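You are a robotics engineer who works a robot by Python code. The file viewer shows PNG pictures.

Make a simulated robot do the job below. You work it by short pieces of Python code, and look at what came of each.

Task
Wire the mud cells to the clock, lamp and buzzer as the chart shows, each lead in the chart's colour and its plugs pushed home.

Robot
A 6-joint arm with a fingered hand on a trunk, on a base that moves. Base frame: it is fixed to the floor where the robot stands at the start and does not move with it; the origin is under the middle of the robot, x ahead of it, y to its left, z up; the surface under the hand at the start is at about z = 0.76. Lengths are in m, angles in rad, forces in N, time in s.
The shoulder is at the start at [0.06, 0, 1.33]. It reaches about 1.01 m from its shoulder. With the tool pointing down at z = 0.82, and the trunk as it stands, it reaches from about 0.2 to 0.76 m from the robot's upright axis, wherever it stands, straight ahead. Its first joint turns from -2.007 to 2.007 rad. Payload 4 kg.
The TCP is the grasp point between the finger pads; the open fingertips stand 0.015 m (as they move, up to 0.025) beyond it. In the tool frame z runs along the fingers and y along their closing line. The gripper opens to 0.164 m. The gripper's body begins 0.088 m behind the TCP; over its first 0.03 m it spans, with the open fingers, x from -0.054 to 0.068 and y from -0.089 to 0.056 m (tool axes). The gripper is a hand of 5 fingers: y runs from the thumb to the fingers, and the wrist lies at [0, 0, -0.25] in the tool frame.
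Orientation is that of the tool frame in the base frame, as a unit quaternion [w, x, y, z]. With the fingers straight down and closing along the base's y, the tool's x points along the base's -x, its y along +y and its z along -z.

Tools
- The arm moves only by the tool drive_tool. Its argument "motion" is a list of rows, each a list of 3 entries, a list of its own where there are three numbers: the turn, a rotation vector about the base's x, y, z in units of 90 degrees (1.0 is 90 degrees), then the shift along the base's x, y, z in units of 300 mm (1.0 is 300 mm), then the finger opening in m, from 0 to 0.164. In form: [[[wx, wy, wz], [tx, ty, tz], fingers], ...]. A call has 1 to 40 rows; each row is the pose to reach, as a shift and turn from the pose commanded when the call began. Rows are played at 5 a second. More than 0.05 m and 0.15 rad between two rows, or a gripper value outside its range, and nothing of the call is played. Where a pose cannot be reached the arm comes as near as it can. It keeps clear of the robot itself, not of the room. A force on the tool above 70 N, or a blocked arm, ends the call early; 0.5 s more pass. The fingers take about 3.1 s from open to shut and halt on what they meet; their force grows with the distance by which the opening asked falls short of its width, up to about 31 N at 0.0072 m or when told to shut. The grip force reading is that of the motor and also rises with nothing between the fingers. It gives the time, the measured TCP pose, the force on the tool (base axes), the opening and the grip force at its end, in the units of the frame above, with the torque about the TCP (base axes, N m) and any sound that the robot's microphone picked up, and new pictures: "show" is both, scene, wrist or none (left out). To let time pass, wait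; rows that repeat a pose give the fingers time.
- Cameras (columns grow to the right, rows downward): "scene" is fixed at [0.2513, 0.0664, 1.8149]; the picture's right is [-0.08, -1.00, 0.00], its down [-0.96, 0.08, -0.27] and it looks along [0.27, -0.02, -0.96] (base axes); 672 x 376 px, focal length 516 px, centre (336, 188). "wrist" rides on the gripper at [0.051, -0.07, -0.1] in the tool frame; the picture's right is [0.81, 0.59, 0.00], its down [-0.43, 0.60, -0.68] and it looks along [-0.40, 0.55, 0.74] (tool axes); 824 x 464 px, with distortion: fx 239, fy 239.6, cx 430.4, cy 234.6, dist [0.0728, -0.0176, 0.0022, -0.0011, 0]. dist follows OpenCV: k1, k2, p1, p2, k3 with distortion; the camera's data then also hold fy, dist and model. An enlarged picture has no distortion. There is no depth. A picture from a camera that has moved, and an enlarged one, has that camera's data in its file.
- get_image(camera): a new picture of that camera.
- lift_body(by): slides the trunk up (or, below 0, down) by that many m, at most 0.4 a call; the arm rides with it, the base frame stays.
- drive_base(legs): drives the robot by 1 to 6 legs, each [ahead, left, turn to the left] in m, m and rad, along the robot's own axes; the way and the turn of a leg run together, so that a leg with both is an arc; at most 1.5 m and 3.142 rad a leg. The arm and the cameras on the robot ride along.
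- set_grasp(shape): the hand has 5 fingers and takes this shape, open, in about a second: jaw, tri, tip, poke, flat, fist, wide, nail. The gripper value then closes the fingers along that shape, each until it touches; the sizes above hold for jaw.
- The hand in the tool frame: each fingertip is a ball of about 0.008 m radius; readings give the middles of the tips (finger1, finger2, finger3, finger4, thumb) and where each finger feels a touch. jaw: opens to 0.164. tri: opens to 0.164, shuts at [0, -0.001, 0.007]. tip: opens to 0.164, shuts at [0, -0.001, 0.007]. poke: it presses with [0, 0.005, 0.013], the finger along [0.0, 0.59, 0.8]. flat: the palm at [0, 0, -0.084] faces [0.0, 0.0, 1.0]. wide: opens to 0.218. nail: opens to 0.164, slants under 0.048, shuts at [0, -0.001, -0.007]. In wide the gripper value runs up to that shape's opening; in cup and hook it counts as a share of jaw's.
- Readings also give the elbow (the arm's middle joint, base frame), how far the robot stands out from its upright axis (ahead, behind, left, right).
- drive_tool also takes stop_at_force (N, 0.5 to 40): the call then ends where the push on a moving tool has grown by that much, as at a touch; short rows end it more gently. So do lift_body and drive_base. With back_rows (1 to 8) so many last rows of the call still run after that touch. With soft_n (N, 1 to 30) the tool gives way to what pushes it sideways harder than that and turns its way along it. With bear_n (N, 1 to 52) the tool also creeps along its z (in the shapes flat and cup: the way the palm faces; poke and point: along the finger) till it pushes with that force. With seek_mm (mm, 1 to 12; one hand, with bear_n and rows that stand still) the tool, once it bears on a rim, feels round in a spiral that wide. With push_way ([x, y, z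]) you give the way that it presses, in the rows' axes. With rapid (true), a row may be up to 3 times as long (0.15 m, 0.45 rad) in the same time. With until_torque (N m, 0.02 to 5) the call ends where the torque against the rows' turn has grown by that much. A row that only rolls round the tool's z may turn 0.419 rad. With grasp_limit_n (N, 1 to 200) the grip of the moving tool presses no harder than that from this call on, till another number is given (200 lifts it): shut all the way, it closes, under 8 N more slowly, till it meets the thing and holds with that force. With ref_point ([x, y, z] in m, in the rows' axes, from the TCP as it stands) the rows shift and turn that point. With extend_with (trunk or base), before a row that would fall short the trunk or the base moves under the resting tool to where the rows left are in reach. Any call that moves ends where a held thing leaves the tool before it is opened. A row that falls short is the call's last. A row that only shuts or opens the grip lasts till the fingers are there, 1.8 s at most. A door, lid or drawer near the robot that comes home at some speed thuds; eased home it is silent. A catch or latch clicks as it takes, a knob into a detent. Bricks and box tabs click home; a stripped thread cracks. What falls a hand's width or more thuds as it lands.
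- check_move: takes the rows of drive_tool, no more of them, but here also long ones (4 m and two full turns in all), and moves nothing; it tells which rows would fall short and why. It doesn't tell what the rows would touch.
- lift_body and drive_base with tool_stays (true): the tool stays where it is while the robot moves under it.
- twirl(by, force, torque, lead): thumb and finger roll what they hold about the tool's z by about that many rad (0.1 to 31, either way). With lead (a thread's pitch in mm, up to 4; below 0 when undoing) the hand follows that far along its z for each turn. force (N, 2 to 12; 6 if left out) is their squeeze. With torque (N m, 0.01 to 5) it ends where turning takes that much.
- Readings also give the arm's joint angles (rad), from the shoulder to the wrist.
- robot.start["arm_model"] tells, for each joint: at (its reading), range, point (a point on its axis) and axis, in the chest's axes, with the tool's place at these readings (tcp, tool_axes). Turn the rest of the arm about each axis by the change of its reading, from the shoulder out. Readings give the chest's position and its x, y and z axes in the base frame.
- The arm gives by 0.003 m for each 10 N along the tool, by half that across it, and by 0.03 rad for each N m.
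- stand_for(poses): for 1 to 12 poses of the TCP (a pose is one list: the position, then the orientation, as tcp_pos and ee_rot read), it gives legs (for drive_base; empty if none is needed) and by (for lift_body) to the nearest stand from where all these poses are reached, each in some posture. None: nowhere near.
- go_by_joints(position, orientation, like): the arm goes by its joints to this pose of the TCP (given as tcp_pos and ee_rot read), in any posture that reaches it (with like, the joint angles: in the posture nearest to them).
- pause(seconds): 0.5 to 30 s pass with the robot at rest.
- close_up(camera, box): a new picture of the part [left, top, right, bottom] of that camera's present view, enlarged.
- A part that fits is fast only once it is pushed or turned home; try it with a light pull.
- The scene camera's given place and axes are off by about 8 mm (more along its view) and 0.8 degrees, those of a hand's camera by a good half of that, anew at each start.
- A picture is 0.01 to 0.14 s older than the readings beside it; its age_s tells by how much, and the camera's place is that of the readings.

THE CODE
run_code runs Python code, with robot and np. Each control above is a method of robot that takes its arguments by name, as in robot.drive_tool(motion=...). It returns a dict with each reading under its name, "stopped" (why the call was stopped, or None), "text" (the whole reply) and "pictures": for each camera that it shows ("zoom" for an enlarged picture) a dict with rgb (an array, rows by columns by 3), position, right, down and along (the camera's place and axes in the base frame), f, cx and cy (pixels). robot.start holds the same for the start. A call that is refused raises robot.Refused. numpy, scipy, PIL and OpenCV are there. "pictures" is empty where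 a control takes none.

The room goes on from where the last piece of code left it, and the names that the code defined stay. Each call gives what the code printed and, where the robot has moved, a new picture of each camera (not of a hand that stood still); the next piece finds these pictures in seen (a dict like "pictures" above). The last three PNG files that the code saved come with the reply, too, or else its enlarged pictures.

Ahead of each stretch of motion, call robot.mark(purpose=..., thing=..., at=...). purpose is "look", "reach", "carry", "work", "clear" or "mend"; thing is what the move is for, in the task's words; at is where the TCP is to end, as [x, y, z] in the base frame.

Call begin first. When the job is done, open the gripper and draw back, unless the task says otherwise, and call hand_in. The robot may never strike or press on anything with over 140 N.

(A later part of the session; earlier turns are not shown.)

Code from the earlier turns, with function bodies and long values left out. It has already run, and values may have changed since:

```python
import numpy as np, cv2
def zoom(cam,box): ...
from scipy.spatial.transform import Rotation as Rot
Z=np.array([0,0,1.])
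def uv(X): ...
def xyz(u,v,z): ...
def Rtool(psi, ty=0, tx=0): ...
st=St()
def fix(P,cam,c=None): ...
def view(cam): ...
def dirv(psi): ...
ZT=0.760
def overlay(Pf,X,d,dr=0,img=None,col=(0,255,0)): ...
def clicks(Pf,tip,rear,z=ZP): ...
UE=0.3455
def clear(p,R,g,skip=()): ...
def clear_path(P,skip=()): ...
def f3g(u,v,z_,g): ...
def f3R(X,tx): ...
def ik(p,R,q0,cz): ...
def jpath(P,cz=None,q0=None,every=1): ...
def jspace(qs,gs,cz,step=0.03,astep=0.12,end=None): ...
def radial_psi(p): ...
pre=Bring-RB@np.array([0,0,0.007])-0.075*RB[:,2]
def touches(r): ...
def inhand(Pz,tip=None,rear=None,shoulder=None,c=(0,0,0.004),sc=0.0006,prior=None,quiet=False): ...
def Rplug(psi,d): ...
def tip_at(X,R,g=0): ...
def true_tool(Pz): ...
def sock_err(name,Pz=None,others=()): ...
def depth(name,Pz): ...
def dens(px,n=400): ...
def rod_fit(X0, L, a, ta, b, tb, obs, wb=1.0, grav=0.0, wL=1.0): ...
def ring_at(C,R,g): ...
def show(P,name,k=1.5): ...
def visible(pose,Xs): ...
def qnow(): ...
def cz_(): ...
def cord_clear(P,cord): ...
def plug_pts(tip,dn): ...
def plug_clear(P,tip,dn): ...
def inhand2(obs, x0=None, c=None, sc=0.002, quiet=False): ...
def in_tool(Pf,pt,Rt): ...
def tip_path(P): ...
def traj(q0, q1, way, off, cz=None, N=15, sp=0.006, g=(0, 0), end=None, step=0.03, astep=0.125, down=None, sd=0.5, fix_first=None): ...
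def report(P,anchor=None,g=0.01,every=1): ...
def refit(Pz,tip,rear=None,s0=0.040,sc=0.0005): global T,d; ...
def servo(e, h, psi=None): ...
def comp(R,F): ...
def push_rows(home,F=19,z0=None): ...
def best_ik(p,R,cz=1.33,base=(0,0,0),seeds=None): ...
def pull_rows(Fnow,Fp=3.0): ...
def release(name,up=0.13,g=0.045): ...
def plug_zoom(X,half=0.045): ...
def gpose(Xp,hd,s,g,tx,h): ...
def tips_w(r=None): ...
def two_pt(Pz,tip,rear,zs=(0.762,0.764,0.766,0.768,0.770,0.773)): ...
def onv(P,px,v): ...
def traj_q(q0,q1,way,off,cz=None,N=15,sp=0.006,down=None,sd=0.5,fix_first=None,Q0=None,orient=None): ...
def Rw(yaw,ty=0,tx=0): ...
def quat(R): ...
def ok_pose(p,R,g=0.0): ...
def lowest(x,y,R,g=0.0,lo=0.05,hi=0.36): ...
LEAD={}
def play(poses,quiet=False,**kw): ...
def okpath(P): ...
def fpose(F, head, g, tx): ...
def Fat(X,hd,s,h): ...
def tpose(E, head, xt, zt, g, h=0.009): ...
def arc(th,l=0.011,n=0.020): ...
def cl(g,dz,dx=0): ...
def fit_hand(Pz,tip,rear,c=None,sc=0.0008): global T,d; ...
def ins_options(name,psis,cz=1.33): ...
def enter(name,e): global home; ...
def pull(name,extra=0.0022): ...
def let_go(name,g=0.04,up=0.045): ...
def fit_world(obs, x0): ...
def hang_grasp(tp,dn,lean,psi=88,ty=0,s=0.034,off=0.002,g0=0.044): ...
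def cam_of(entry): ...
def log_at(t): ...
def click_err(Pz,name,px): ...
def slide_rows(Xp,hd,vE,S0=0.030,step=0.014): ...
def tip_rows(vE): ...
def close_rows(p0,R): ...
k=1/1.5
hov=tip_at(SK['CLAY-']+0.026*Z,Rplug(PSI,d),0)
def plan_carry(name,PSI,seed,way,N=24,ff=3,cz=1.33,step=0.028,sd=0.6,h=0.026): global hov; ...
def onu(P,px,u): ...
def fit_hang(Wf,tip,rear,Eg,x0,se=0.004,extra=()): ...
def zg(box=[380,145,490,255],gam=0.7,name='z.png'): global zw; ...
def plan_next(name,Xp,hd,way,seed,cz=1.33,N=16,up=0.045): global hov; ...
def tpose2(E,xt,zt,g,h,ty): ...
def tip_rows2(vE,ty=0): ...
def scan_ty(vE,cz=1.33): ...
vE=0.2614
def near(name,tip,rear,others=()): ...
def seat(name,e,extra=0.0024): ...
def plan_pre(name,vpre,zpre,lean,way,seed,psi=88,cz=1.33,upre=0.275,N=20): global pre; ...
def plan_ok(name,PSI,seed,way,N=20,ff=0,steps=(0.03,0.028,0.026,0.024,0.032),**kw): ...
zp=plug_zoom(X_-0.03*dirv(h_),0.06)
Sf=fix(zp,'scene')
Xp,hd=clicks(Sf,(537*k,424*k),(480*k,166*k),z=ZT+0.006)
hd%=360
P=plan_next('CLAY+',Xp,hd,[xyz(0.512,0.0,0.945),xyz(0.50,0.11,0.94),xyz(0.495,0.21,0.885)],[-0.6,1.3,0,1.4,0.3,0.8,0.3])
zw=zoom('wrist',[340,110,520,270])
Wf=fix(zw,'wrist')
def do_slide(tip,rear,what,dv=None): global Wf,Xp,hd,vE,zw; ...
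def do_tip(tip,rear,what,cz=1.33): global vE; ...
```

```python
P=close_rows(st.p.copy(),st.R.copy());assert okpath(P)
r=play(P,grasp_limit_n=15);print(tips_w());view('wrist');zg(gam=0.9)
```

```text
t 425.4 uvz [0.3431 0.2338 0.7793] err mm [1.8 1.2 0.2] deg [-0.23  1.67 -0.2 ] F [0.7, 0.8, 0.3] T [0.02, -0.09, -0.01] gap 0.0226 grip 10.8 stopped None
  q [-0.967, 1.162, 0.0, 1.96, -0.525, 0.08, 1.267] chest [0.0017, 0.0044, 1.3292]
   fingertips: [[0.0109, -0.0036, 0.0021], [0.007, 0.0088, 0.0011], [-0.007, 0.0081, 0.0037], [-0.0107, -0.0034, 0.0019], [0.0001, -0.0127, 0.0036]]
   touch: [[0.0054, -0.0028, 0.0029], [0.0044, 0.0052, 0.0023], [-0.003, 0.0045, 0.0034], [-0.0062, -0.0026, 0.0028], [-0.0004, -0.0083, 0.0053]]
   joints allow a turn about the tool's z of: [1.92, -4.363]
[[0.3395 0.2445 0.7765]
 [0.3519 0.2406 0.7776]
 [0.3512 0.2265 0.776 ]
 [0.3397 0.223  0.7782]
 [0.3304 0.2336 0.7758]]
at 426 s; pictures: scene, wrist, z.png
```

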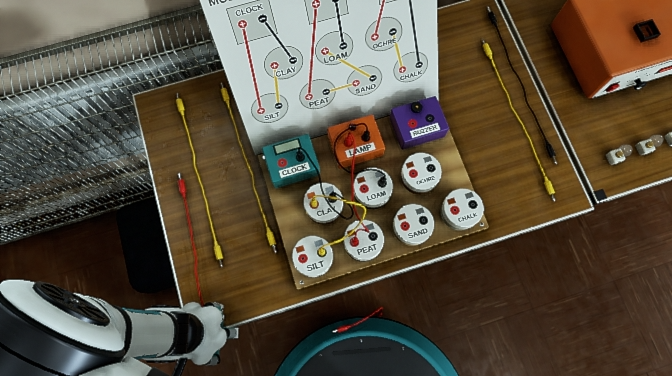

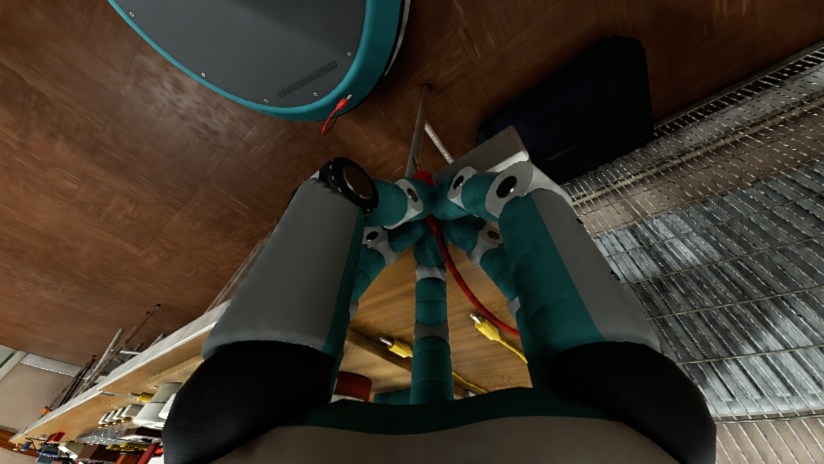

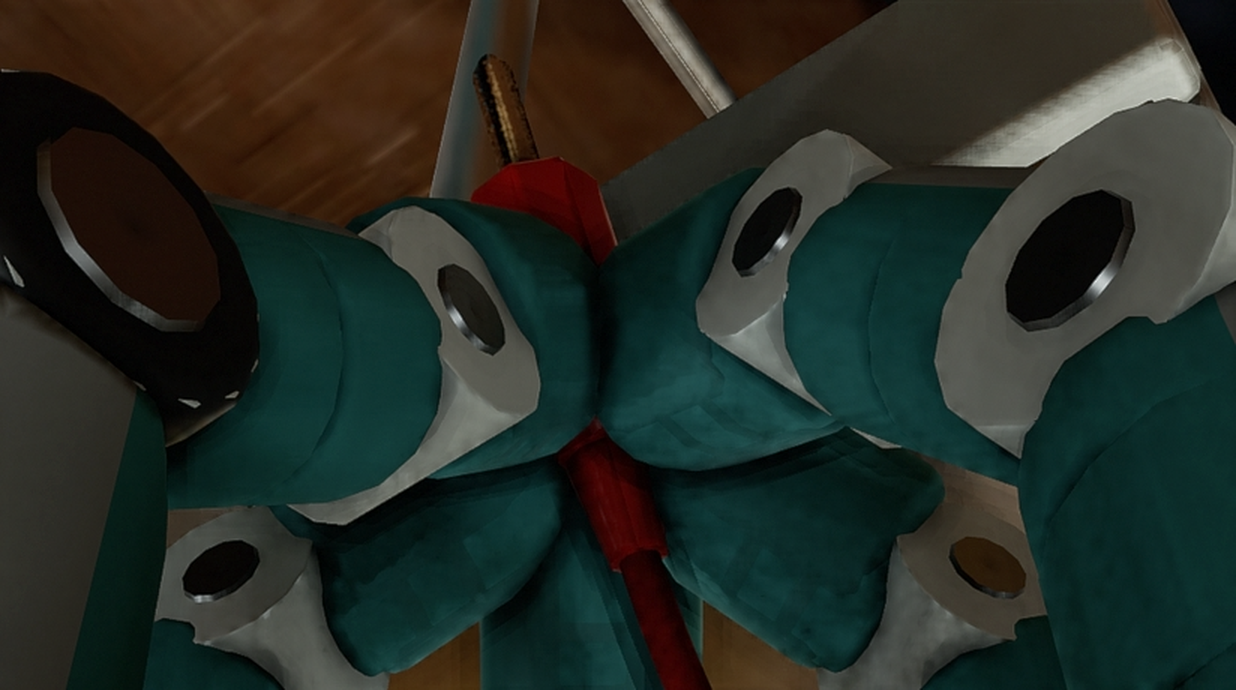

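```python
fit_hand(zw,(489*k,56*k),(640*k,558*k))
ins_options('OCHRE+',[-100,-85,-72,-50])
PSI=-72
way=[xyz(0.305,0.235,0.79),xyz(0.290,0.237,0.92),xyz(0.278,0.23,1.04),xyz(0.262,0.15,1.035),xyz(0.268,0.02,0.97),xyz(0.275,-0.12,0.92),xyz(0.29,-0.22,0.89),xyz(0.35,-0.25,0.868),xyz(0.43,-0.248,0.86),xyz(0.49,-0.238,0.853)]
P=plan_ok('OCHRE+',PSI,[0.15,1.3,0,1.2,-0.2,1.1,2.6],way,N=26,ff=3,steps=(0.03,0.028,0.032,0.027));report(P,every=3);jpath(P,every=3)
```

```text
T [ 0.003  -0.0215  0.0425] d [ 0.037 -0.478  0.877] tilt 28.7 sd [0.0003 0.0003 0.0006 0.009  0.0157] cost 1.8
 s of fingers [0.0437, 0.0506, 0.0485, 0.0447, 0.0384] world dir [-0.49 -0.02 -0.87]
-100 (0.0318, 'LOAM', 'f4.0') [[0.18, 1.35, 0.0, 1.14, -0.08, 1.14, 2.96]]
-85 (0.0224, 'plugLOAM-', 'f4.1') [[0.13, 1.33, 0.0, 1.19, -0.19, 1.1, 2.83]]
-72 (0.0133, 'plugLOAM-', 'f4.1') [[0.09, 1.3, 0.0, 1.25, -0.29, 1.04, 2.72], [0.09, 1.3, 0.0, 1.25, 2.85, -1.04, -0.42]]
-50 (0.0058, 'plugLOAM-', 'f4.1') [[0.03, 1.25, 0.0, 1.39, -0.49, 0.9, 2.57], [0.03, 1.25, 0.0, 1.39, 2.65, -0.9, -0.57]]
end q [ 0.09  1.2   0.    1.33 -0.29  1.07  2.71]
min clear (0.0166, 'table', 'f2.0') 38 rows
max dq 0.10 max e 0.0000 min margin 0.12
0 [0.315 0.235 0.751] (0.0166, 'table', 'f2.0')  dir [-0.48 -0.02 -0.88] win [ 1. -0. -0.]
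3 [0.298 0.239 0.837] (0.105, 'table', 'f2.0')  dir [-0.45 -0.06 -0.89] win [ 1. -0.  0.]
6 [0.289 0.239 0.924] (0.1946, 'table', 'f1.0')  dir [-0.39 -0.05 -0.92] win [ 1.  -0.2  0.1]
9 [0.283 0.238 1.012] (0.2831, 'table', 'f1.0')  dir [-0.32  0.03 -0.95] win [ 0.9 -0.4  0.2]
12 [0.268 0.19  1.037] (0.3002, 'SILT', 'f2.0')  dir [-0.28  0.07 -0.96] win [ 0.7 -0.6  0.2]
15 [0.261 0.121 1.022] (0.2555, 'plugSILT-', 'f2.0')  dir [-0.28  0.06 -0.96] win [ 0.5 -0.8  0.3]
18 [0.264 0.058 0.99 ] (0.2068, 'plugSILT-', 'f1.0')  dir [-0.28  0.06 -0.96] win [ 0.2 -0.9  0.4]
21 [ 0.269 -0.008  0.958] (0.1589, 'plugSILT-', 'f1.2')  dir [-0.27  0.06 -0.96] win [-0.1 -0.9  0.5]
24 [ 0.273 -0.085  0.93 ] (0.1202, 'plugSILT-', 'cam')  dir [-0.25  0.06 -0.96] win [-0.4 -0.7  0.5]
27 [ 0.278 -0.171  0.905] (0.1119, 'plugPEAT+', 'cam')  dir [-0.25  0.05 -0.97] win [-0.6 -0.5  0.6]
30 [ 0.321 -0.239  0.876] (0.0873, 'SAND', 'f5.1')  dir [-0.19  0.01 -0.98] win [-0.7 -0.4  0.6]
33 [ 0.412 -0.251  0.861] (0.0645, 'SAND', 'f5.0')  dir [-0.1  -0.01 -0.99] win [-0.8 -0.3  0.6]
36 [ 0.503 -0.235  0.85 ] (0.0436, 'plugLOAM-', 'f4.1')  dir [-0.02 -0.   -1.  ] win [-0.8 -0.3  0.5]
37 [ 0.518 -0.231  0.848] (0.0392, 'plugLOAM-', 'f4.0')  dir [ 0.  0. -1.] win [-0.8 -0.3  0.5]
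0 [-0.99  1.13  1.98 -0.51  0.09  1.27] dq 0.03 e 0.0000 margin 0.58 elbow [0.3  0.22 1.45] wrist [0.34 0.25 1.04]
3 [-1.07  0.88  2.15 -0.51  0.21  1.38] dq 0.09 e 0.0000 margin 0.42 elbow [0.25 0.21 1.53] wrist [0.31 0.27 1.13]
6 [-1.15  0.62  2.26 -0.46  0.4   1.54] dq 0.09 e 0.0000 margin 0.30 elbow [0.2  0.17 1.59] wrist [0.29 0.29 1.21]
9 [-1.19  0.35  2.34 -0.39  0.59  1.72] dq 0.09 e 0.0000 margin 0.22 elbow [0.15 0.12 1.65] wrist [0.27 0.29 1.3 ]
12 [-1.14  0.25  2.41 -0.33  0.73  1.94] dq 0.06 e 0.0000 margin 0.16 elbow [0.13 0.09 1.66] wrist [0.27 0.26 1.32]
15 [-1.    0.31  2.44 -0.31  0.78  2.12] dq 0.06 e 0.0000 margin 0.12 elbow [0.16 0.09 1.65] wrist [0.3  0.22 1.3 ]
18 [-0.79  0.44  2.43 -0.33  0.77  2.29] dq 0.08 e 0.0000 margin 0.14 elbow [0.22 0.09 1.63] wrist [0.34 0.16 1.25]
21 [-0.53  0.59  2.37 -0.37  0.76  2.44] dq 0.09 e 0.0000 margin 0.20 elbow [0.28 0.06 1.6 ] wrist [0.38 0.09 1.21]
24 [-0.24  0.73  2.27 -0.43  0.79  2.58] dq 0.10 e 0.0000 margin 0.30 elbow [ 0.32 -0.01  1.57] wrist [ 0.42 -0.01  1.17]
27 [ 0.04  0.85  2.12 -0.5   0.86  2.67] dq 0.09 e 0.0000 margin 0.33 elbow [ 0.34 -0.09  1.53] wrist [ 0.44 -0.12  1.14]
30 [ 0.19  0.98  1.88 -0.5   0.92  2.72] dq 0.09 e 0.0000 margin 0.28 elbow [ 0.35 -0.14  1.49] wrist [ 0.48 -0.2   1.12]
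33 [ 0.15  1.07  1.63 -0.41  0.99  2.73] dq 0.08 e 0.0000 margin 0.27 elbow [ 0.36 -0.14  1.46] wrist [ 0.55 -0.21  1.11]
36 [ 0.1   1.18  1.38 -0.31  1.06  2.72] dq 0.09 e 0.0000 margin 0.29 elbow [ 0.38 -0.12  1.43] wrist [ 0.62 -0.2   1.12]
37 [ 0.09  1.2   1.33 -0.29  1.07  2.71] dq 0.04 e 0.0000 margin 0.29 elbow [ 0.38 -0.12  1.42] wrist [ 0.64 -0.2   1.12]
max dq 0.10 max e 0.0000 min margin 0.12
at 426 s; pictures: scene, wrist
```

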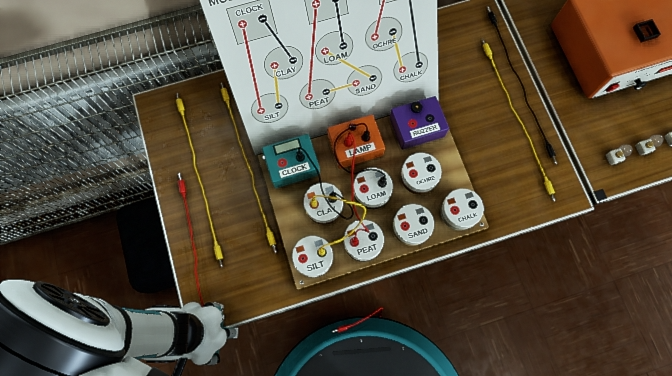

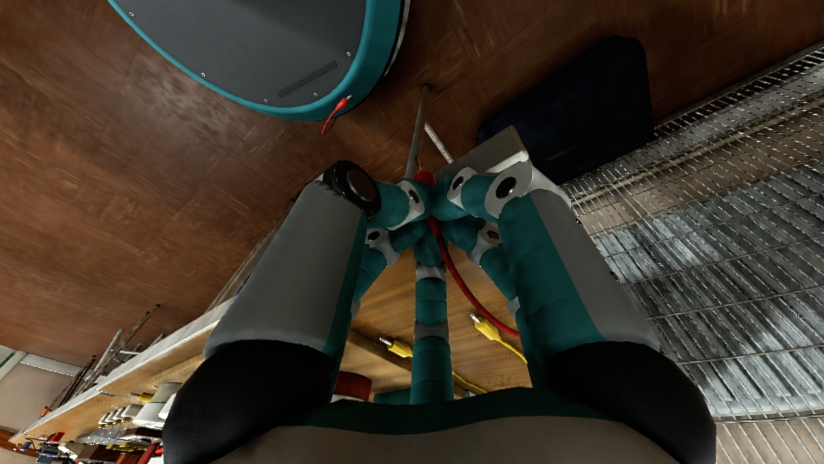

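```python
PSI=-86
P=plan_ok('OCHRE+',PSI,[0.15,1.3,0,1.2,-0.2,1.1,2.8],way,N=26,ff=3,steps=(0.03,0.031,0.032,0.029));print(len(P),min(clear(*x) for x in P[1:]));assert len(P)<=40
robot.mark(purpose='carry',thing='red lead, first plug to OCHRE+',at=[float(a) for a in hov[0]])
r=play(P);zg(gam=0.9)
```

```text
end q [ 0.13  1.22  0.    1.27 -0.18  1.13  2.83]
39 (0.0447, 'plugLOAM-', 'f4.0')
t 434.5 uvz [ 0.5201 -0.2302  0.898 ] err mm [ 1.1 -0.6  2.3] deg [ 0.37 -1.56 -0.23] F [-0.3, -0.1, -0.4] T [-0.02, -0.03, 0.02] gap 0.0175 grip 14.8 stopped None
  q [0.138, 1.189, 0.0, 1.323, -0.176, 1.08, 2.829] chest [0.0029, 0.0012, 1.3312]
   fingertips: [[0.0101, -0.0042, 0.0032], [0.0065, 0.008, 0.0034], [-0.0066, 0.0068, 0.0039], [-0.009, -0.0034, 0.0027], [0.0005, -0.0112, 0.0028]]
   touch: [[0.0058, -0.0028, 0.004], [0.0045, 0.0055, 0.0035], [-0.0037, 0.0039, 0.003], [-0.0052, -0.0001, 0.0052], [0.0017, -0.0053, 0.0042]]
   joints allow a turn about the tool's z of: [0.175, -5.76]
at 435 s; pictures: scene, wrist, z.png
```

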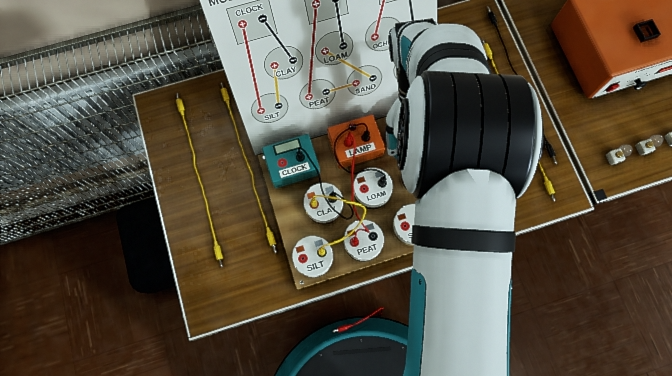

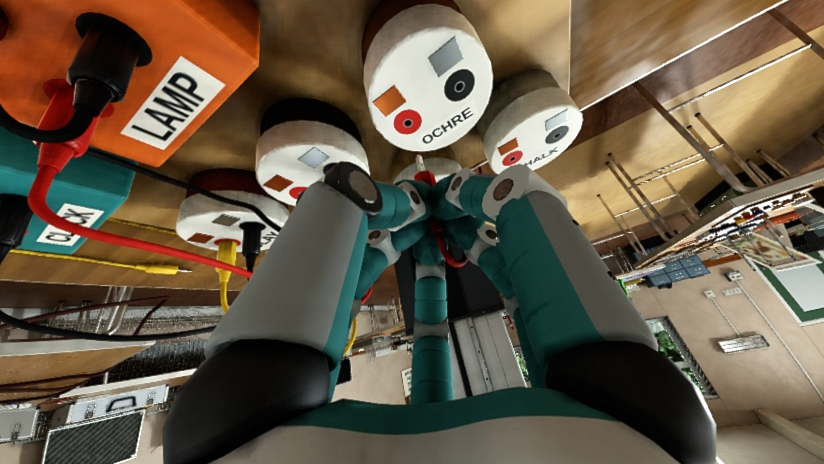

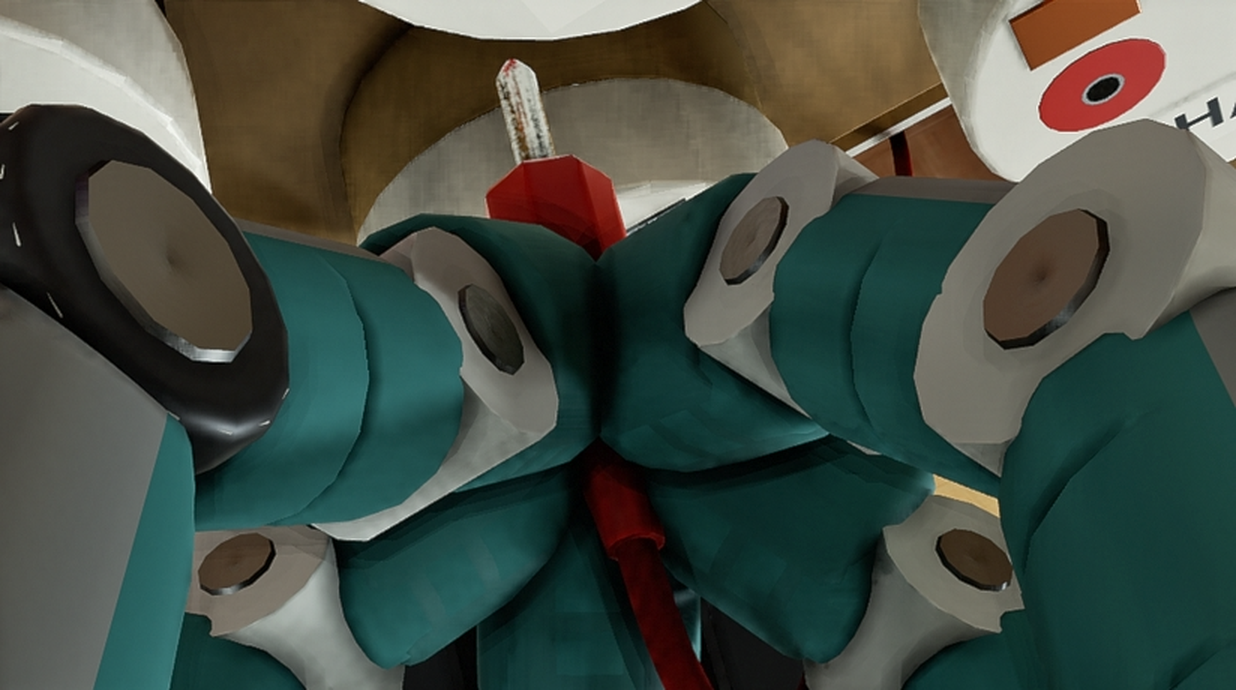

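```python
pt,Rt=true_tool(zw);print((uv(pt-st.mp)*1e3).round(1),np.degrees(Rot.from_matrix(Rt@st.mR.T).as_rotvec()).round(2))
def resync():
    pt,Rt=true_tool(view('wrist'));st.p=(pt+st.mp)/2;st.R=Rot.from_matrix([Rt,st.mR]).mean().as_matrix()
resync()
near('OCHRE+',(511,61),(636,545),['OCHRE-'])
```

```text
[-1.9  0.3 -0.7] [ 0.13 -0.22  0.05]
T [ 0.0035 -0.0189  0.0454] d [ 0.049 -0.425  0.904] tilt 25.3 sd [0.0003 0.0003 0.0007 0.0085 0.0136] cost 0.6
 s of fingers [0.044, 0.0492, 0.0489, 0.0457, 0.0419] world dir [-0.03 -0.01 -1.  ]
OCHRE+ d(uv) mm [-1.1 -1.2] R 9.45 q 1.0 | OCHRE- d(uv) mm [-1.  -1.4] R 9.44 q 1.0 | 
tip - socket mm [-1.96 -0.4  26.23] seen dir [-0.0222 -0.0185 -0.9996]
(0.0357, 'plugLOAM-', 'f4.1')
t 435.8 uvz [ 0.5206 -0.2303  0.8762] err mm [ 0.7  0.7 -0.3] deg [-0.14 -0.24  0.17] F [-0.3, 0.1, -0.2] T [-0.01, -0.02, 0.0] gap 0.0175 grip 14.4 stopped None
  q [0.147, 1.22, 0.0, 1.316, -0.162, 1.026, 2.81] chest [0.0027, 0.0013, 1.3312]
   fingertips: [[0.0101, -0.0042, 0.0032], [0.0065, 0.008, 0.0034], [-0.0066, 0.0068, 0.0039], [-0.009, -0.0034, 0.0027], [0.0005, -0.0112, 0.0028]]
   touch: [[0.0053, -0.0031, 0.0046], [0.0042, 0.005, 0.0037], [-0.0028, 0.0031, 0.0025], [-0.0046, -0.0008, 0.0046], [0.0007, -0.0063, 0.0054]]
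   joints allow a turn about the tool's z of: [0.175, -5.76]
at 436 s; pictures: scene, wrist, z.png
```

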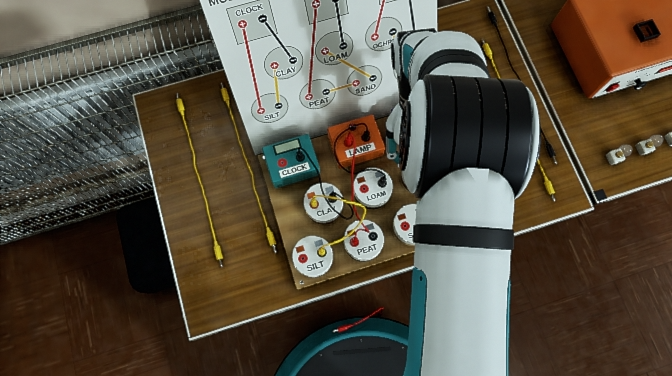

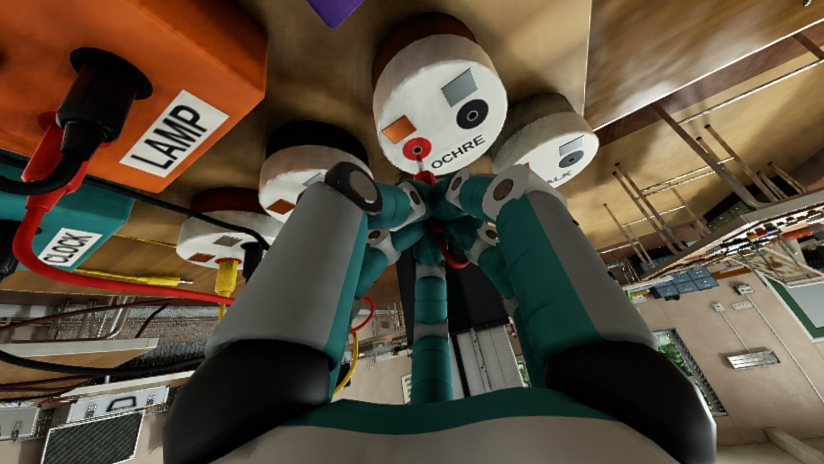

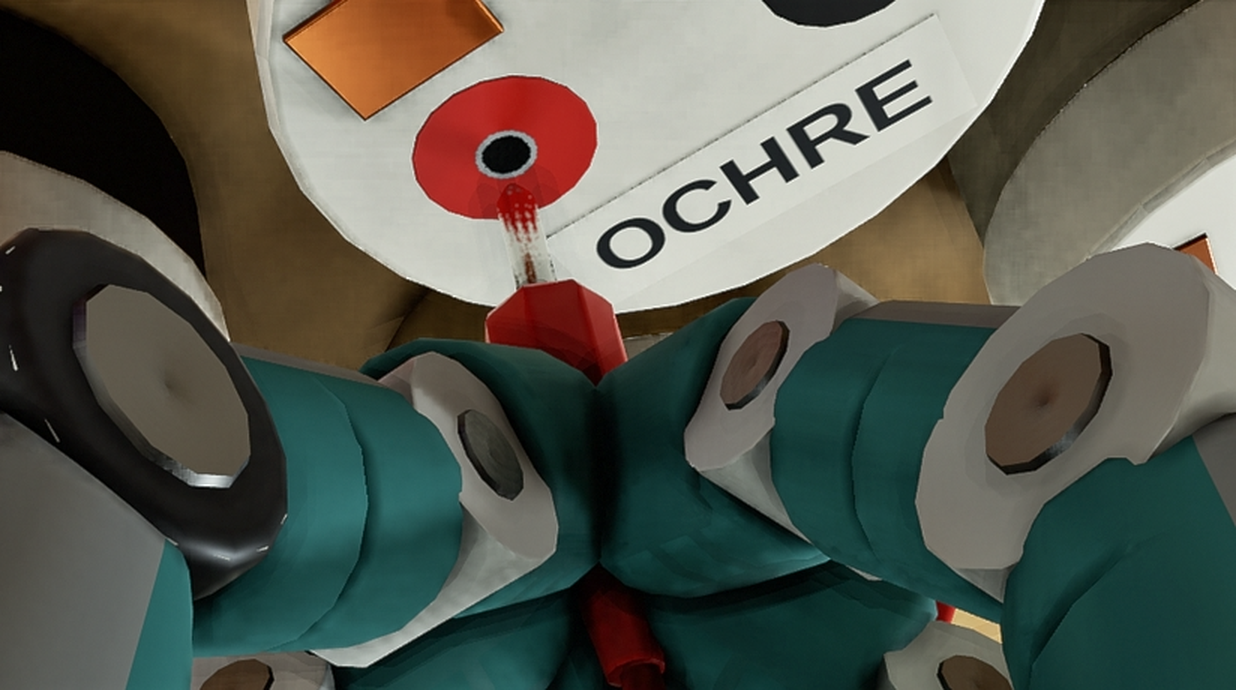

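```python
refit(zw,(513*k,185*k),s0=0.046)
e=click_err(zw,'OCHRE+',(506*k,154*k))
ok=seat('OCHRE+',e,0.0018);zg([380,125,490,235],gam=0.9)
```

```text
T [ 0.0037 -0.0186  0.0454] d [ 0.052 -0.42   0.906] tilt 25.1 moved mm [0.2 0.2 0.1] cost 0.0
tip - socket mm [0.29 0.05 4.42] socket vs map [-0.6 -0.5  0. ]
t 437.9 uvz [ 0.5205 -0.2295  0.8609] err mm [ 0.7  1.5 -0. ] deg [-0.07 -0.33  0.07] F [0.0, 0.0, 0.0] T [0.01, 0.01, -0.01] gap 0.0175 grip 15.4 stopped stopped in row 7: the force on the tool changed by as much as was asked; the commanded pose now lies on the row's line, as far along as the tool got
  q [0.148, 1.258, 0.0, 1.285, -0.162, 1.018, 2.812] chest [0.0027, 0.0014, 1.3312]
   fingertips: [[0.0101, -0.0042, 0.0032], [0.0065, 0.008, 0.0034], [-0.0066, 0.0068, 0.0039], [-0.009, -0.0034, 0.0027], [0.0005, -0.0112, 0.0028]]
   touch: [[0.0065, -0.0029, 0.0041], [0.0042, 0.0043, 0.0034], [-0.004, 0.0042, 0.0026], [-0.0052, -0.0005, 0.0051], [0.0004, -0.0067, 0.0052]]
   joints allow a turn about the tool's z of: [0.175, -5.76]
   stopped in row 7: the force on the tool changed by as much as was asked; the commanded pose now lies on the row's line, as far along as the tool got
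left to home mm 6.8
t 439.4 uvz [ 0.5204 -0.2308  0.8547] err mm [2.  0.4 5.8] deg [ 0.01 -0.22  0.14] F [1.0, 1.8, 14.5] T [0.1, 0.08, 0.02] gap 0.0172 grip 21.8 stopped None
  q [0.147, 1.278, 0.0, 1.267, -0.162, 1.018, 2.812] chest [0.0017, -0.0005, 1.3298]
   fingertips: [[0.0095, -0.0029, 0.0034], [0.0065, 0.008, 0.0034], [-0.0054, 0.0068, 0.0016], [-0.0076, -0.0027, 0.0025], [-0.0001, -0.0089, 0.0024]]
   touch: [[0.0056, -0.0026, 0.0074], [0.0042, 0.0049, 0.0043], [-0.0053, 0.004, 0.0082], [-0.0052, -0.001, 0.0067], [0.0002, -0.0048, 0.0034]]
   joints allow a turn about the tool's z of: [0.175, -5.76]
   heard: snap
snap True
tip - socket (model) mm [  0.2  -0.2 -17.6]
t 440.2 uvz [ 0.5202 -0.2308  0.855 ] err mm [ 0.6 -0.  -0.6] deg [ 0.01 -0.22  0.14] F [1.7, 1.4, 0.2] T [0.09, 0.03, -0.05] gap 0.0172 grip 21.7 stopped None
  q [0.148, 1.271, 0.0, 1.276, -0.162, 1.014, 2.812] chest [0.0032, 0.0007, 1.3288]
   fingertips: [[0.0095, -0.0029, 0.0034], [0.0065, 0.008, 0.0034], [-0.0052, 0.0064, 0.0012], [-0.0076, -0.0027, 0.0025], [-0.0001, -0.0089, 0.0024]]
   touch: [[0.0062, -0.0026, 0.0069], [0.0041, 0.0044, 0.0041], [-0.0056, 0.0027, 0.0074], [-0.0049, -0.0012, 0.0076], [-0.0004, -0.0056, 0.0046]]
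   joints allow a turn about the tool's z of: [0.175, -5.76]
tip - socket (model) mm [  0.   -0.1 -17.2]
at 440 s; pictures: scene, wrist, z.png
```

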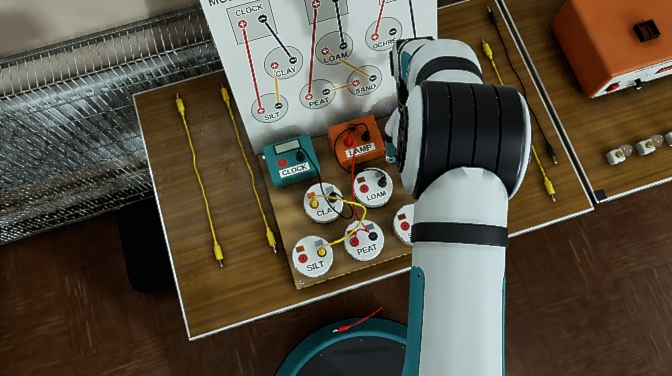

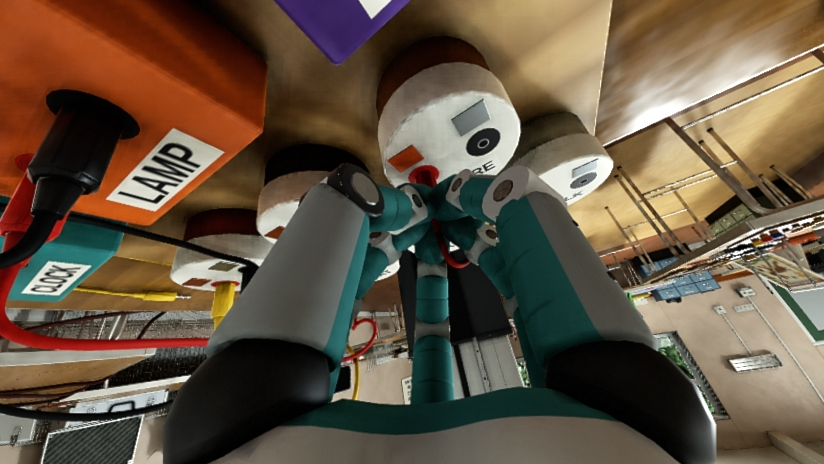

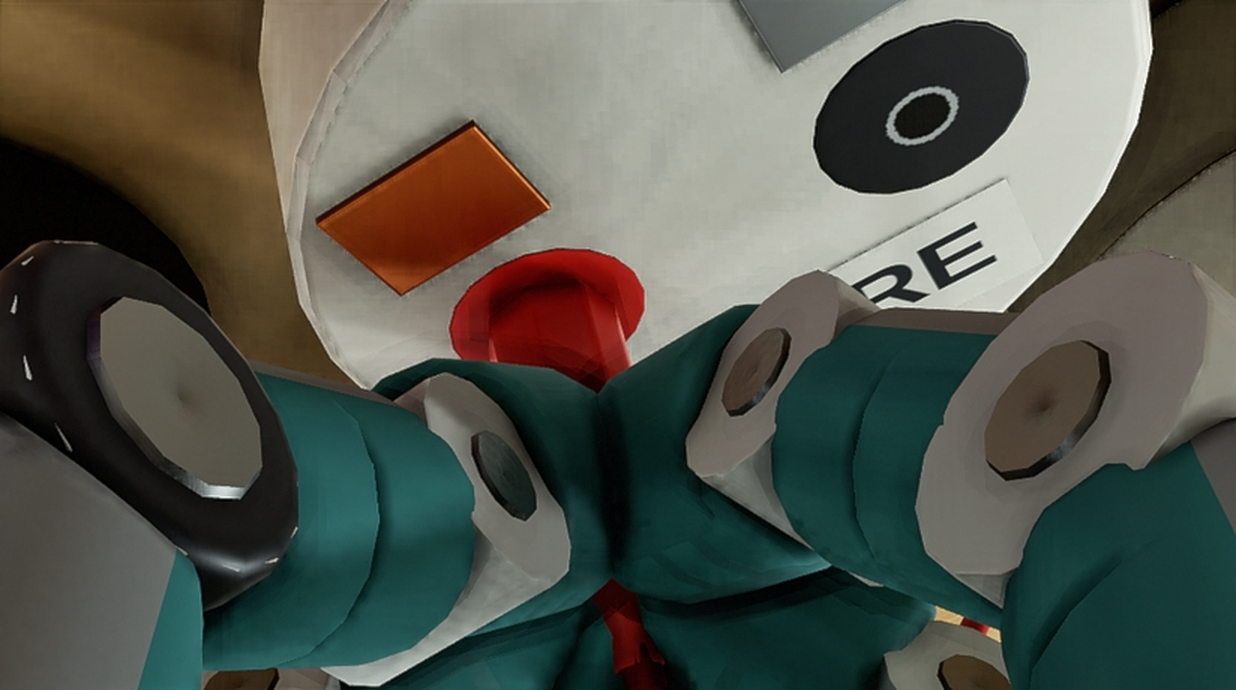

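```python
x=(st.p+0.0013*Z,st.R,0.0);r=play([x,x]);depth('OCHRE+',view('wrist'))
def pull(name,extra=0.0026):
    F=np.array(st.last['force']);pt,Rt=true_tool(view('wrist'));p=st.p-comp(st.R,-F);p[2]=(pt[2]+st.mp[2])/2+extra
    robot.mark(purpose='work',thing='plug in '+name+', light pull test',at=[float(a) for a in p])
    r=play([((st.p+p)/2,st.R,0.0),(p,st.R,0.0),(p,st.R,0.0)]);depth(name,view('wrist'));return r
for u_,z_,ln in [(0.282,0.705,36),(0.32,0.685,41),(0.32,0.685,44)]:
    x=ring_at(xyz(u_,-0.255,z_),Rtool(88,0,-ln),0.04);print(u_,z_,ln,best_ik(x[0],x[1],seeds=[[0.9,1.7,0,2.0,-0.8,-1.0,-0.6]]),clear(*x))
P=plan_pre('OCHRE+',-0.25,0.705,36,[xyz(0.50,-0.235,0.945),xyz(0.40,-0.25,0.945),xyz(0.29,-0.25,0.885),xyz(0.272,-0.25,0.79)],[0.9,1.7,0,2.0,-0.8,-1.0,-0.6],upre=0.282)
c=clear_path(P[3:]);jpath(P,every=3)
```

```text
t 440.7 uvz [ 0.5199 -0.2298  0.8551] err mm [ 0.1  0.9 -1.8] deg [ 0.01 -0.22  0.14] F [1.9, 2.0, -5.6] T [0.05, -0.06, 0.0] gap 0.0171 grip 22.4 stopped None
  q [0.148, 1.269, 0.0, 1.281, -0.161, 1.012, 2.81] chest [0.0035, 0.0007, 1.3289]
   fingertips: [[0.0111, -0.0032, 0.0028], [0.0065, 0.008, 0.0034], [-0.0052, 0.0064, 0.0012], [-0.0076, -0.0027, 0.0025], [-0.0001, -0.0089, 0.0024]]
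   touch: [[0.0056, -0.0032, 0.0075], [0.0039, 0.0054, 0.0028], -, [-0.0046, -0.0014, 0.0067], [-0.0002, -0.0048, 0.0053]]
   joints allow a turn about the tool's z of: [0.175, -5.76]
tip - socket (model) mm [  2.1   0.2 -17. ]
0.282 0.705 36 (np.float64(0.0), np.float64(-0.6), [1.04, 1.54, 0.0, 1.97, -0.87, -0.81, -0.48]) (0.0355, 'table', 'f2.0')
0.32 0.685 41 (np.float64(0.0), np.float64(-0.52), [0.97, 1.63, 0.0, 1.85, -0.88, -0.9, -0.4]) (0.0038, 'table', 'f2.1')
0.32 0.685 44 (np.float64(0.0), np.float64(-0.48), [1.0, 1.65, 0.0, 1.83, -0.93, -0.94, -0.4]) (0.0054, 'table', 'f2.1')
pre q [ 1.04  1.54  0.    1.98 -0.86 -0.82 -0.49]
min clearance (0.0246, 'plugOCHRE+', 'f5.0', 0) of 27 rows
0 [ 0.14  1.28  1.26 -0.16  1.03  2.81] dq 0.02 e 0.0000 margin 0.19 elbow [ 0.38 -0.14  1.39] wrist [ 0.63 -0.24  1.08]
3 [ 0.14  1.16  1.34 -0.16  1.07  2.81] dq 0.06 e 0.0000 margin 0.20 elbow [ 0.37 -0.14  1.43] wrist [ 0.63 -0.24  1.14]
6 [ 0.15  1.01  1.53 -0.2   0.97  2.5 ] dq 0.12 e 0.0000 margin 0.44 elbow [ 0.35 -0.13  1.48] wrist [ 0.6  -0.23  1.17]
9 [ 0.19  0.9   1.74 -0.26  0.81  2.12] dq 0.13 e 0.0000 margin 0.60 elbow [ 0.33 -0.14  1.52] wrist [ 0.54 -0.23  1.18]
12 [ 0.26  0.81  1.95 -0.34  0.64  1.74] dq 0.13 e 0.0000 margin 0.62 elbow [ 0.31 -0.15  1.54] wrist [ 0.47 -0.23  1.18]
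15 [ 0.35  0.77  2.12 -0.41  0.45  1.35] dq 0.13 e 0.0000 margin 0.44 elbow [ 0.29 -0.16  1.56] wrist [ 0.4  -0.24  1.17]
18 [ 0.47  0.81  2.23 -0.5   0.22  0.95] dq 0.14 e 0.0000 margin 0.33 elbow [ 0.27 -0.2   1.54] wrist [ 0.33 -0.25  1.15]
21 [ 0.61  0.93  2.26 -0.63 -0.05  0.57] dq 0.10 e 0.0000 margin 0.31 elbow [ 0.26 -0.24  1.51] wrist [ 0.28 -0.26  1.1 ]
24 [ 0.79  1.14  2.2  -0.71 -0.35  0.12] dq 0.14 e 0.0001 margin 0.37 elbow [ 0.24 -0.3   1.44] wrist [ 0.21 -0.26  1.04]
27 [ 0.96  1.4   2.07 -0.81 -0.67 -0.29] dq 0.14 e 0.0001 margin 0.50 elbow [ 0.19 -0.34  1.35] wrist [ 0.16 -0.26  0.96]
29 [ 1.04  1.54  1.98 -0.86 -0.82 -0.49] dq 0.06 e 0.0000 margin 0.59 elbow [ 0.17 -0.35  1.3 ] wrist [ 0.13 -0.24  0.91]
max dq 0.16 max e 0.0002 min margin 0.19
at 441 s; pictures: scene, wrist
```

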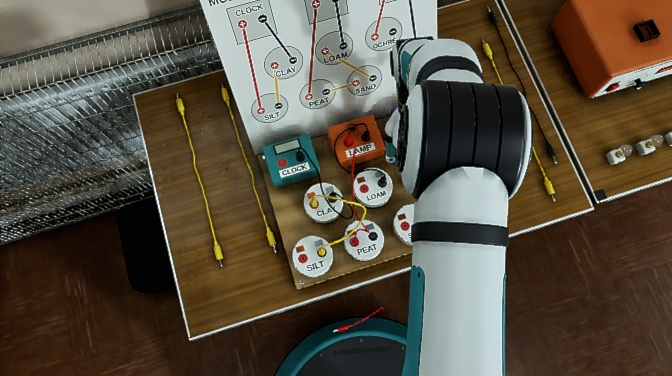

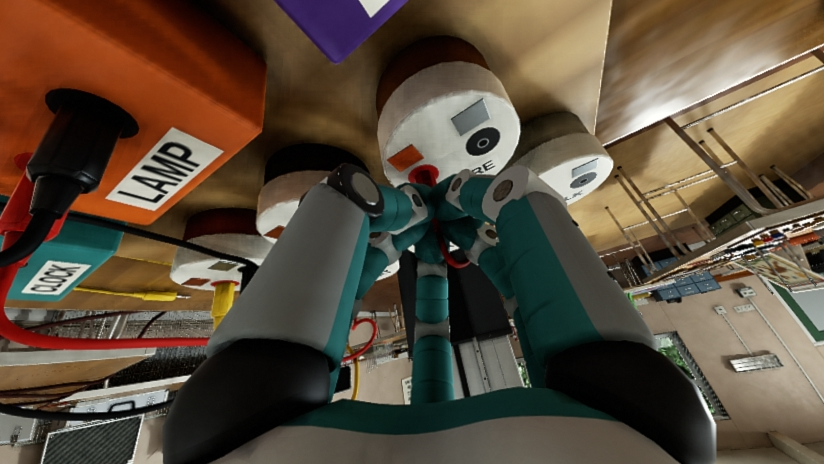

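```python
robot.mark(purpose='clear',thing='plug in OCHRE+',at=[float(a) for a in P[3][0]])
r=play(P[:4],quiet=True)
robot.mark(purpose='reach',thing='red lead, hanging second plug',at=[float(a) for a in pre[0]])
assert okpath(P[4:]);r=play(P[4:])
zg([350,150,510,310],gam=0.7)
zs=plug_zoom(xyz(0.33,-0.25,0.68),0.06);show(zs,'zs.png',1.5)
```

```text
t 449.7 uvz [ 0.2797 -0.2504  0.7105] err mm [ 1.3 -0.3  0.6] deg [0.15 0.1  0.11] F [-0.2, 0.2, -0.2] T [-0.05, 0.03, 0.0] gap 0.0525 grip 0.0 stopped None
  q [1.037, 1.534, 0.0, 1.981, -0.859, -0.82, -0.489] chest [0.0019, -0.0017, 1.3295]
   fingertips: [[0.0328, -0.0109, 0.007], [0.021, 0.0287, 0.0069], [-0.0205, 0.0289, 0.007], [-0.034, -0.0115, 0.0066], [-0.0001, -0.0344, 0.0063]]
   joints allow a turn about the tool's z of: [3.491, -2.443]
at 450 s; pictures: scene, wrist, z.png, zs.png
```

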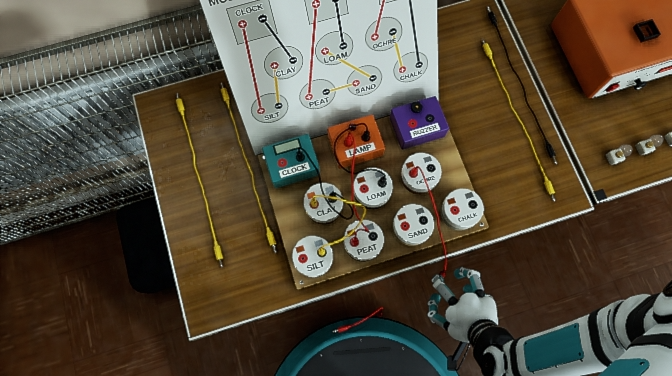

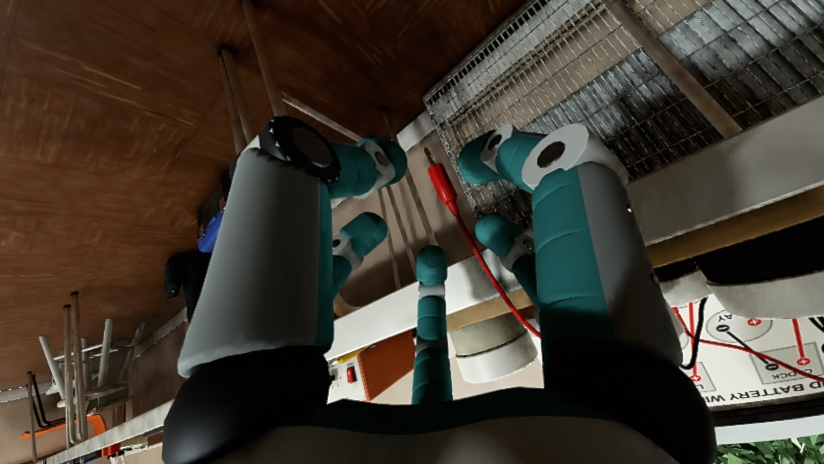

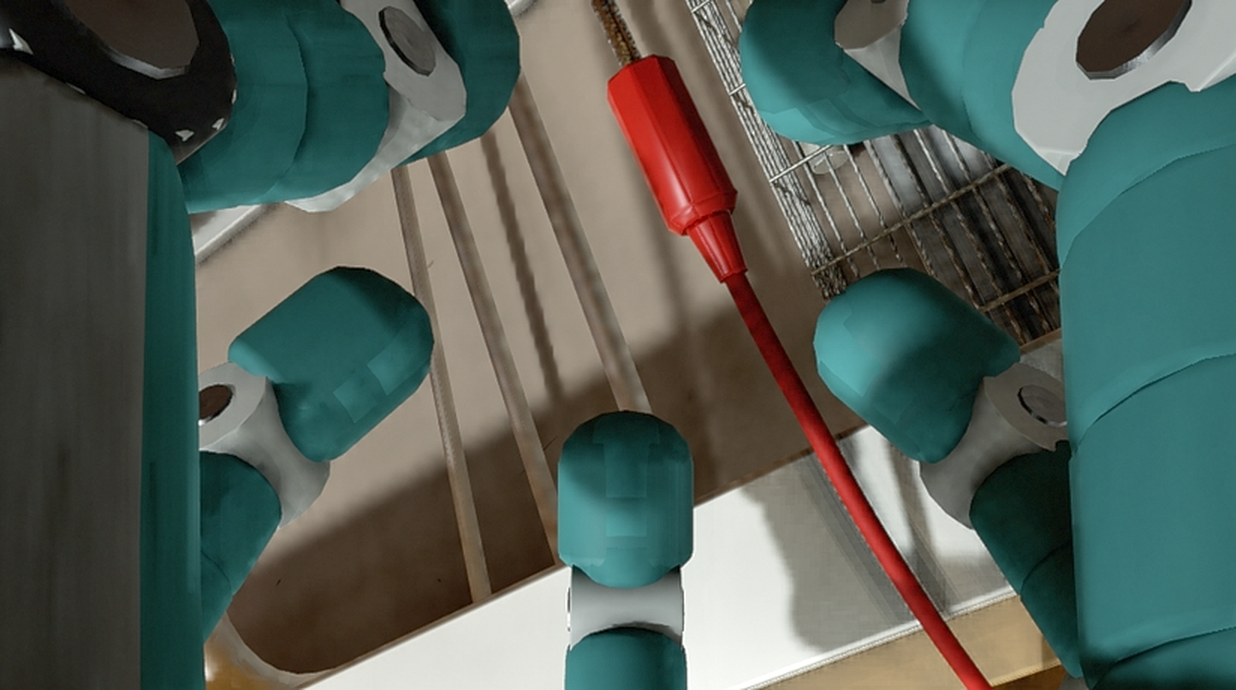

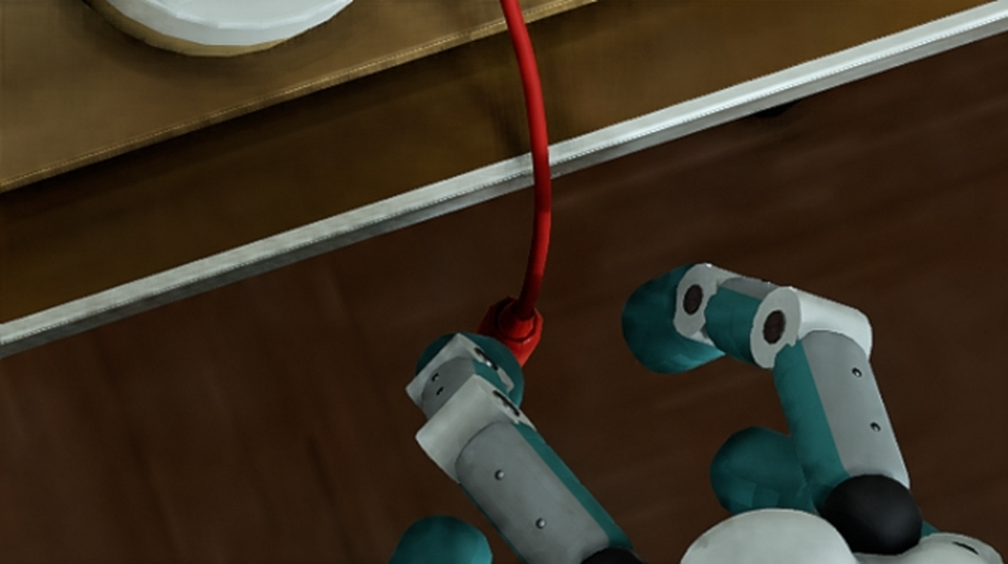

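```python
zg([380,130,490,240],gam=0.7)
```

```text
at 450 s; pictures: z.png
```

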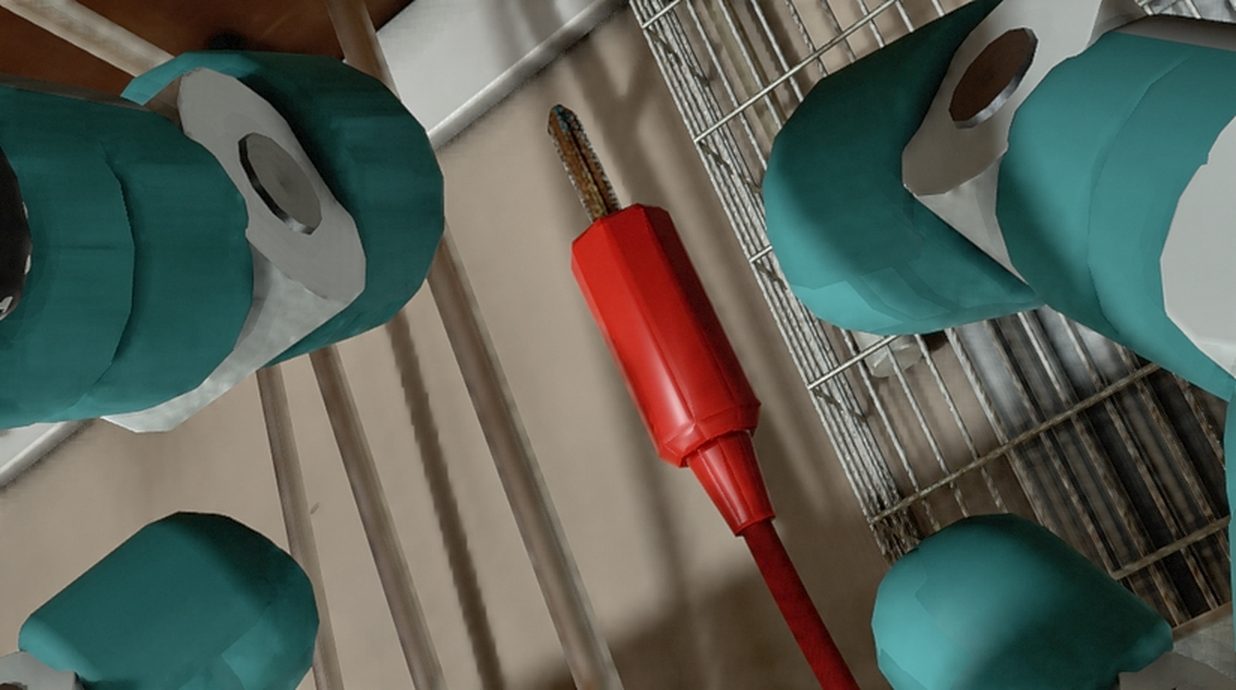

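```python
Wf=fix(zw,'wrist');Sf=fix(zs,'scene')
tp,dn=fit_world([(Wf,0,(558*k,107*k),0.3),(Wf,0.055,(756*k,523*k),0.3),(Sf,0.045,(516*k,323*k),1.0),(Sf,0.055,(523*k,311*k),1.0)],xyz(0.327,-0.24,0.64))
for ln in (34,38,42,45):
  for off,g0 in ((0.002,0.040),(0.004,0.038),(0.006,0.036)):
    P=hang_grasp(tp,dn,ln,psi=90,s=0.034,off=off,g0=g0)
    print(ln,off,g0,min(clear(*x) for x in P[:-1]),'plug',min(plug_clear(P[:-1],tp,dn)))
```

```text
tip [ 0.3146 -0.2478  0.6422] dir [-0.126  0.006 -0.992] sd [0.0008 0.0003 0.0004 0.0173 0.0073] cost 0.1
34 0.002 0.04 (0.0048, 'table', 'f2.1') plug 0.0055
34 0.004 0.038 (0.0073, 'table', 'f2.1') plug 0.0044
34 0.006 0.036 (0.0097, 'table', 'f3.1') plug 0.0029
38 0.002 0.04 (0.0076, 'table', 'f3.1') plug 0.0057
38 0.004 0.038 (0.0101, 'table', 'f2.1') plug 0.0044
38 0.006 0.036 (0.0125, 'table', 'f2.1') plug 0.003
42 0.002 0.04 (0.0106, 'table', 'f2.1') plug 0.0059
42 0.004 0.038 (0.013, 'table', 'f2.1') plug 0.0044
42 0.006 0.036 (0.0154, 'table', 'f2.1') plug 0.0031
45 0.002 0.04 (0.0124, 'table', 'f2.1') plug 0.0058
45 0.004 0.038 (0.0148, 'table', 'f2.1') plug 0.0046
45 0.006 0.036 (0.0173, 'table', 'f2.1') plug 0.0037
at 450 s; pictures: none, as the robot has not moved
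```

```python
P=hang_grasp(tp,dn,36,psi=90,s=0.034,off=0.001,g0=0.040);print(min(clear(*x) for x in P[:-1]),plug_clear(P[:-1],tp,dn));assert okpath(P)
robot.mark(purpose='reach',thing='red lead, hanging second plug',at=[float(a) for a in P[-1][0]])
r=play(P[:-1])
zw=zoom('wrist',[380,145,490,255]);show(overlay(fix(zw,'wrist'),tp,dn),'z.png',1.0)
```

```text
(0.0052, 'table', 'f2.1') [0.0142, 0.0104, 0.0055, 0.0064, 0.0068]
t 451.5 uvz [ 0.3155 -0.2476  0.6799] err mm [ 1.   0.6 -0.9] deg [ 0.17  0.28 -0.16] F [-0.2, 0.6, 0.4] T [-0.02, 0.0, -0.01] gap 0.04 grip 0.1 stopped None
  q [0.906, 1.604, 0.0, 1.862, -0.824, -0.81, -0.405] chest [0.0022, -0.0016, 1.3295]
   fingertips: [[0.0244, -0.0067, 0.0058], [0.0159, 0.0209, 0.0052], [-0.0157, 0.0214, 0.0062], [-0.0246, -0.0086, 0.0062], [0.0003, -0.0266, 0.0064]]
   joints allow a turn about the tool's z of: [3.316, -2.618]
at 452 s; pictures: scene, wrist, z.png
```

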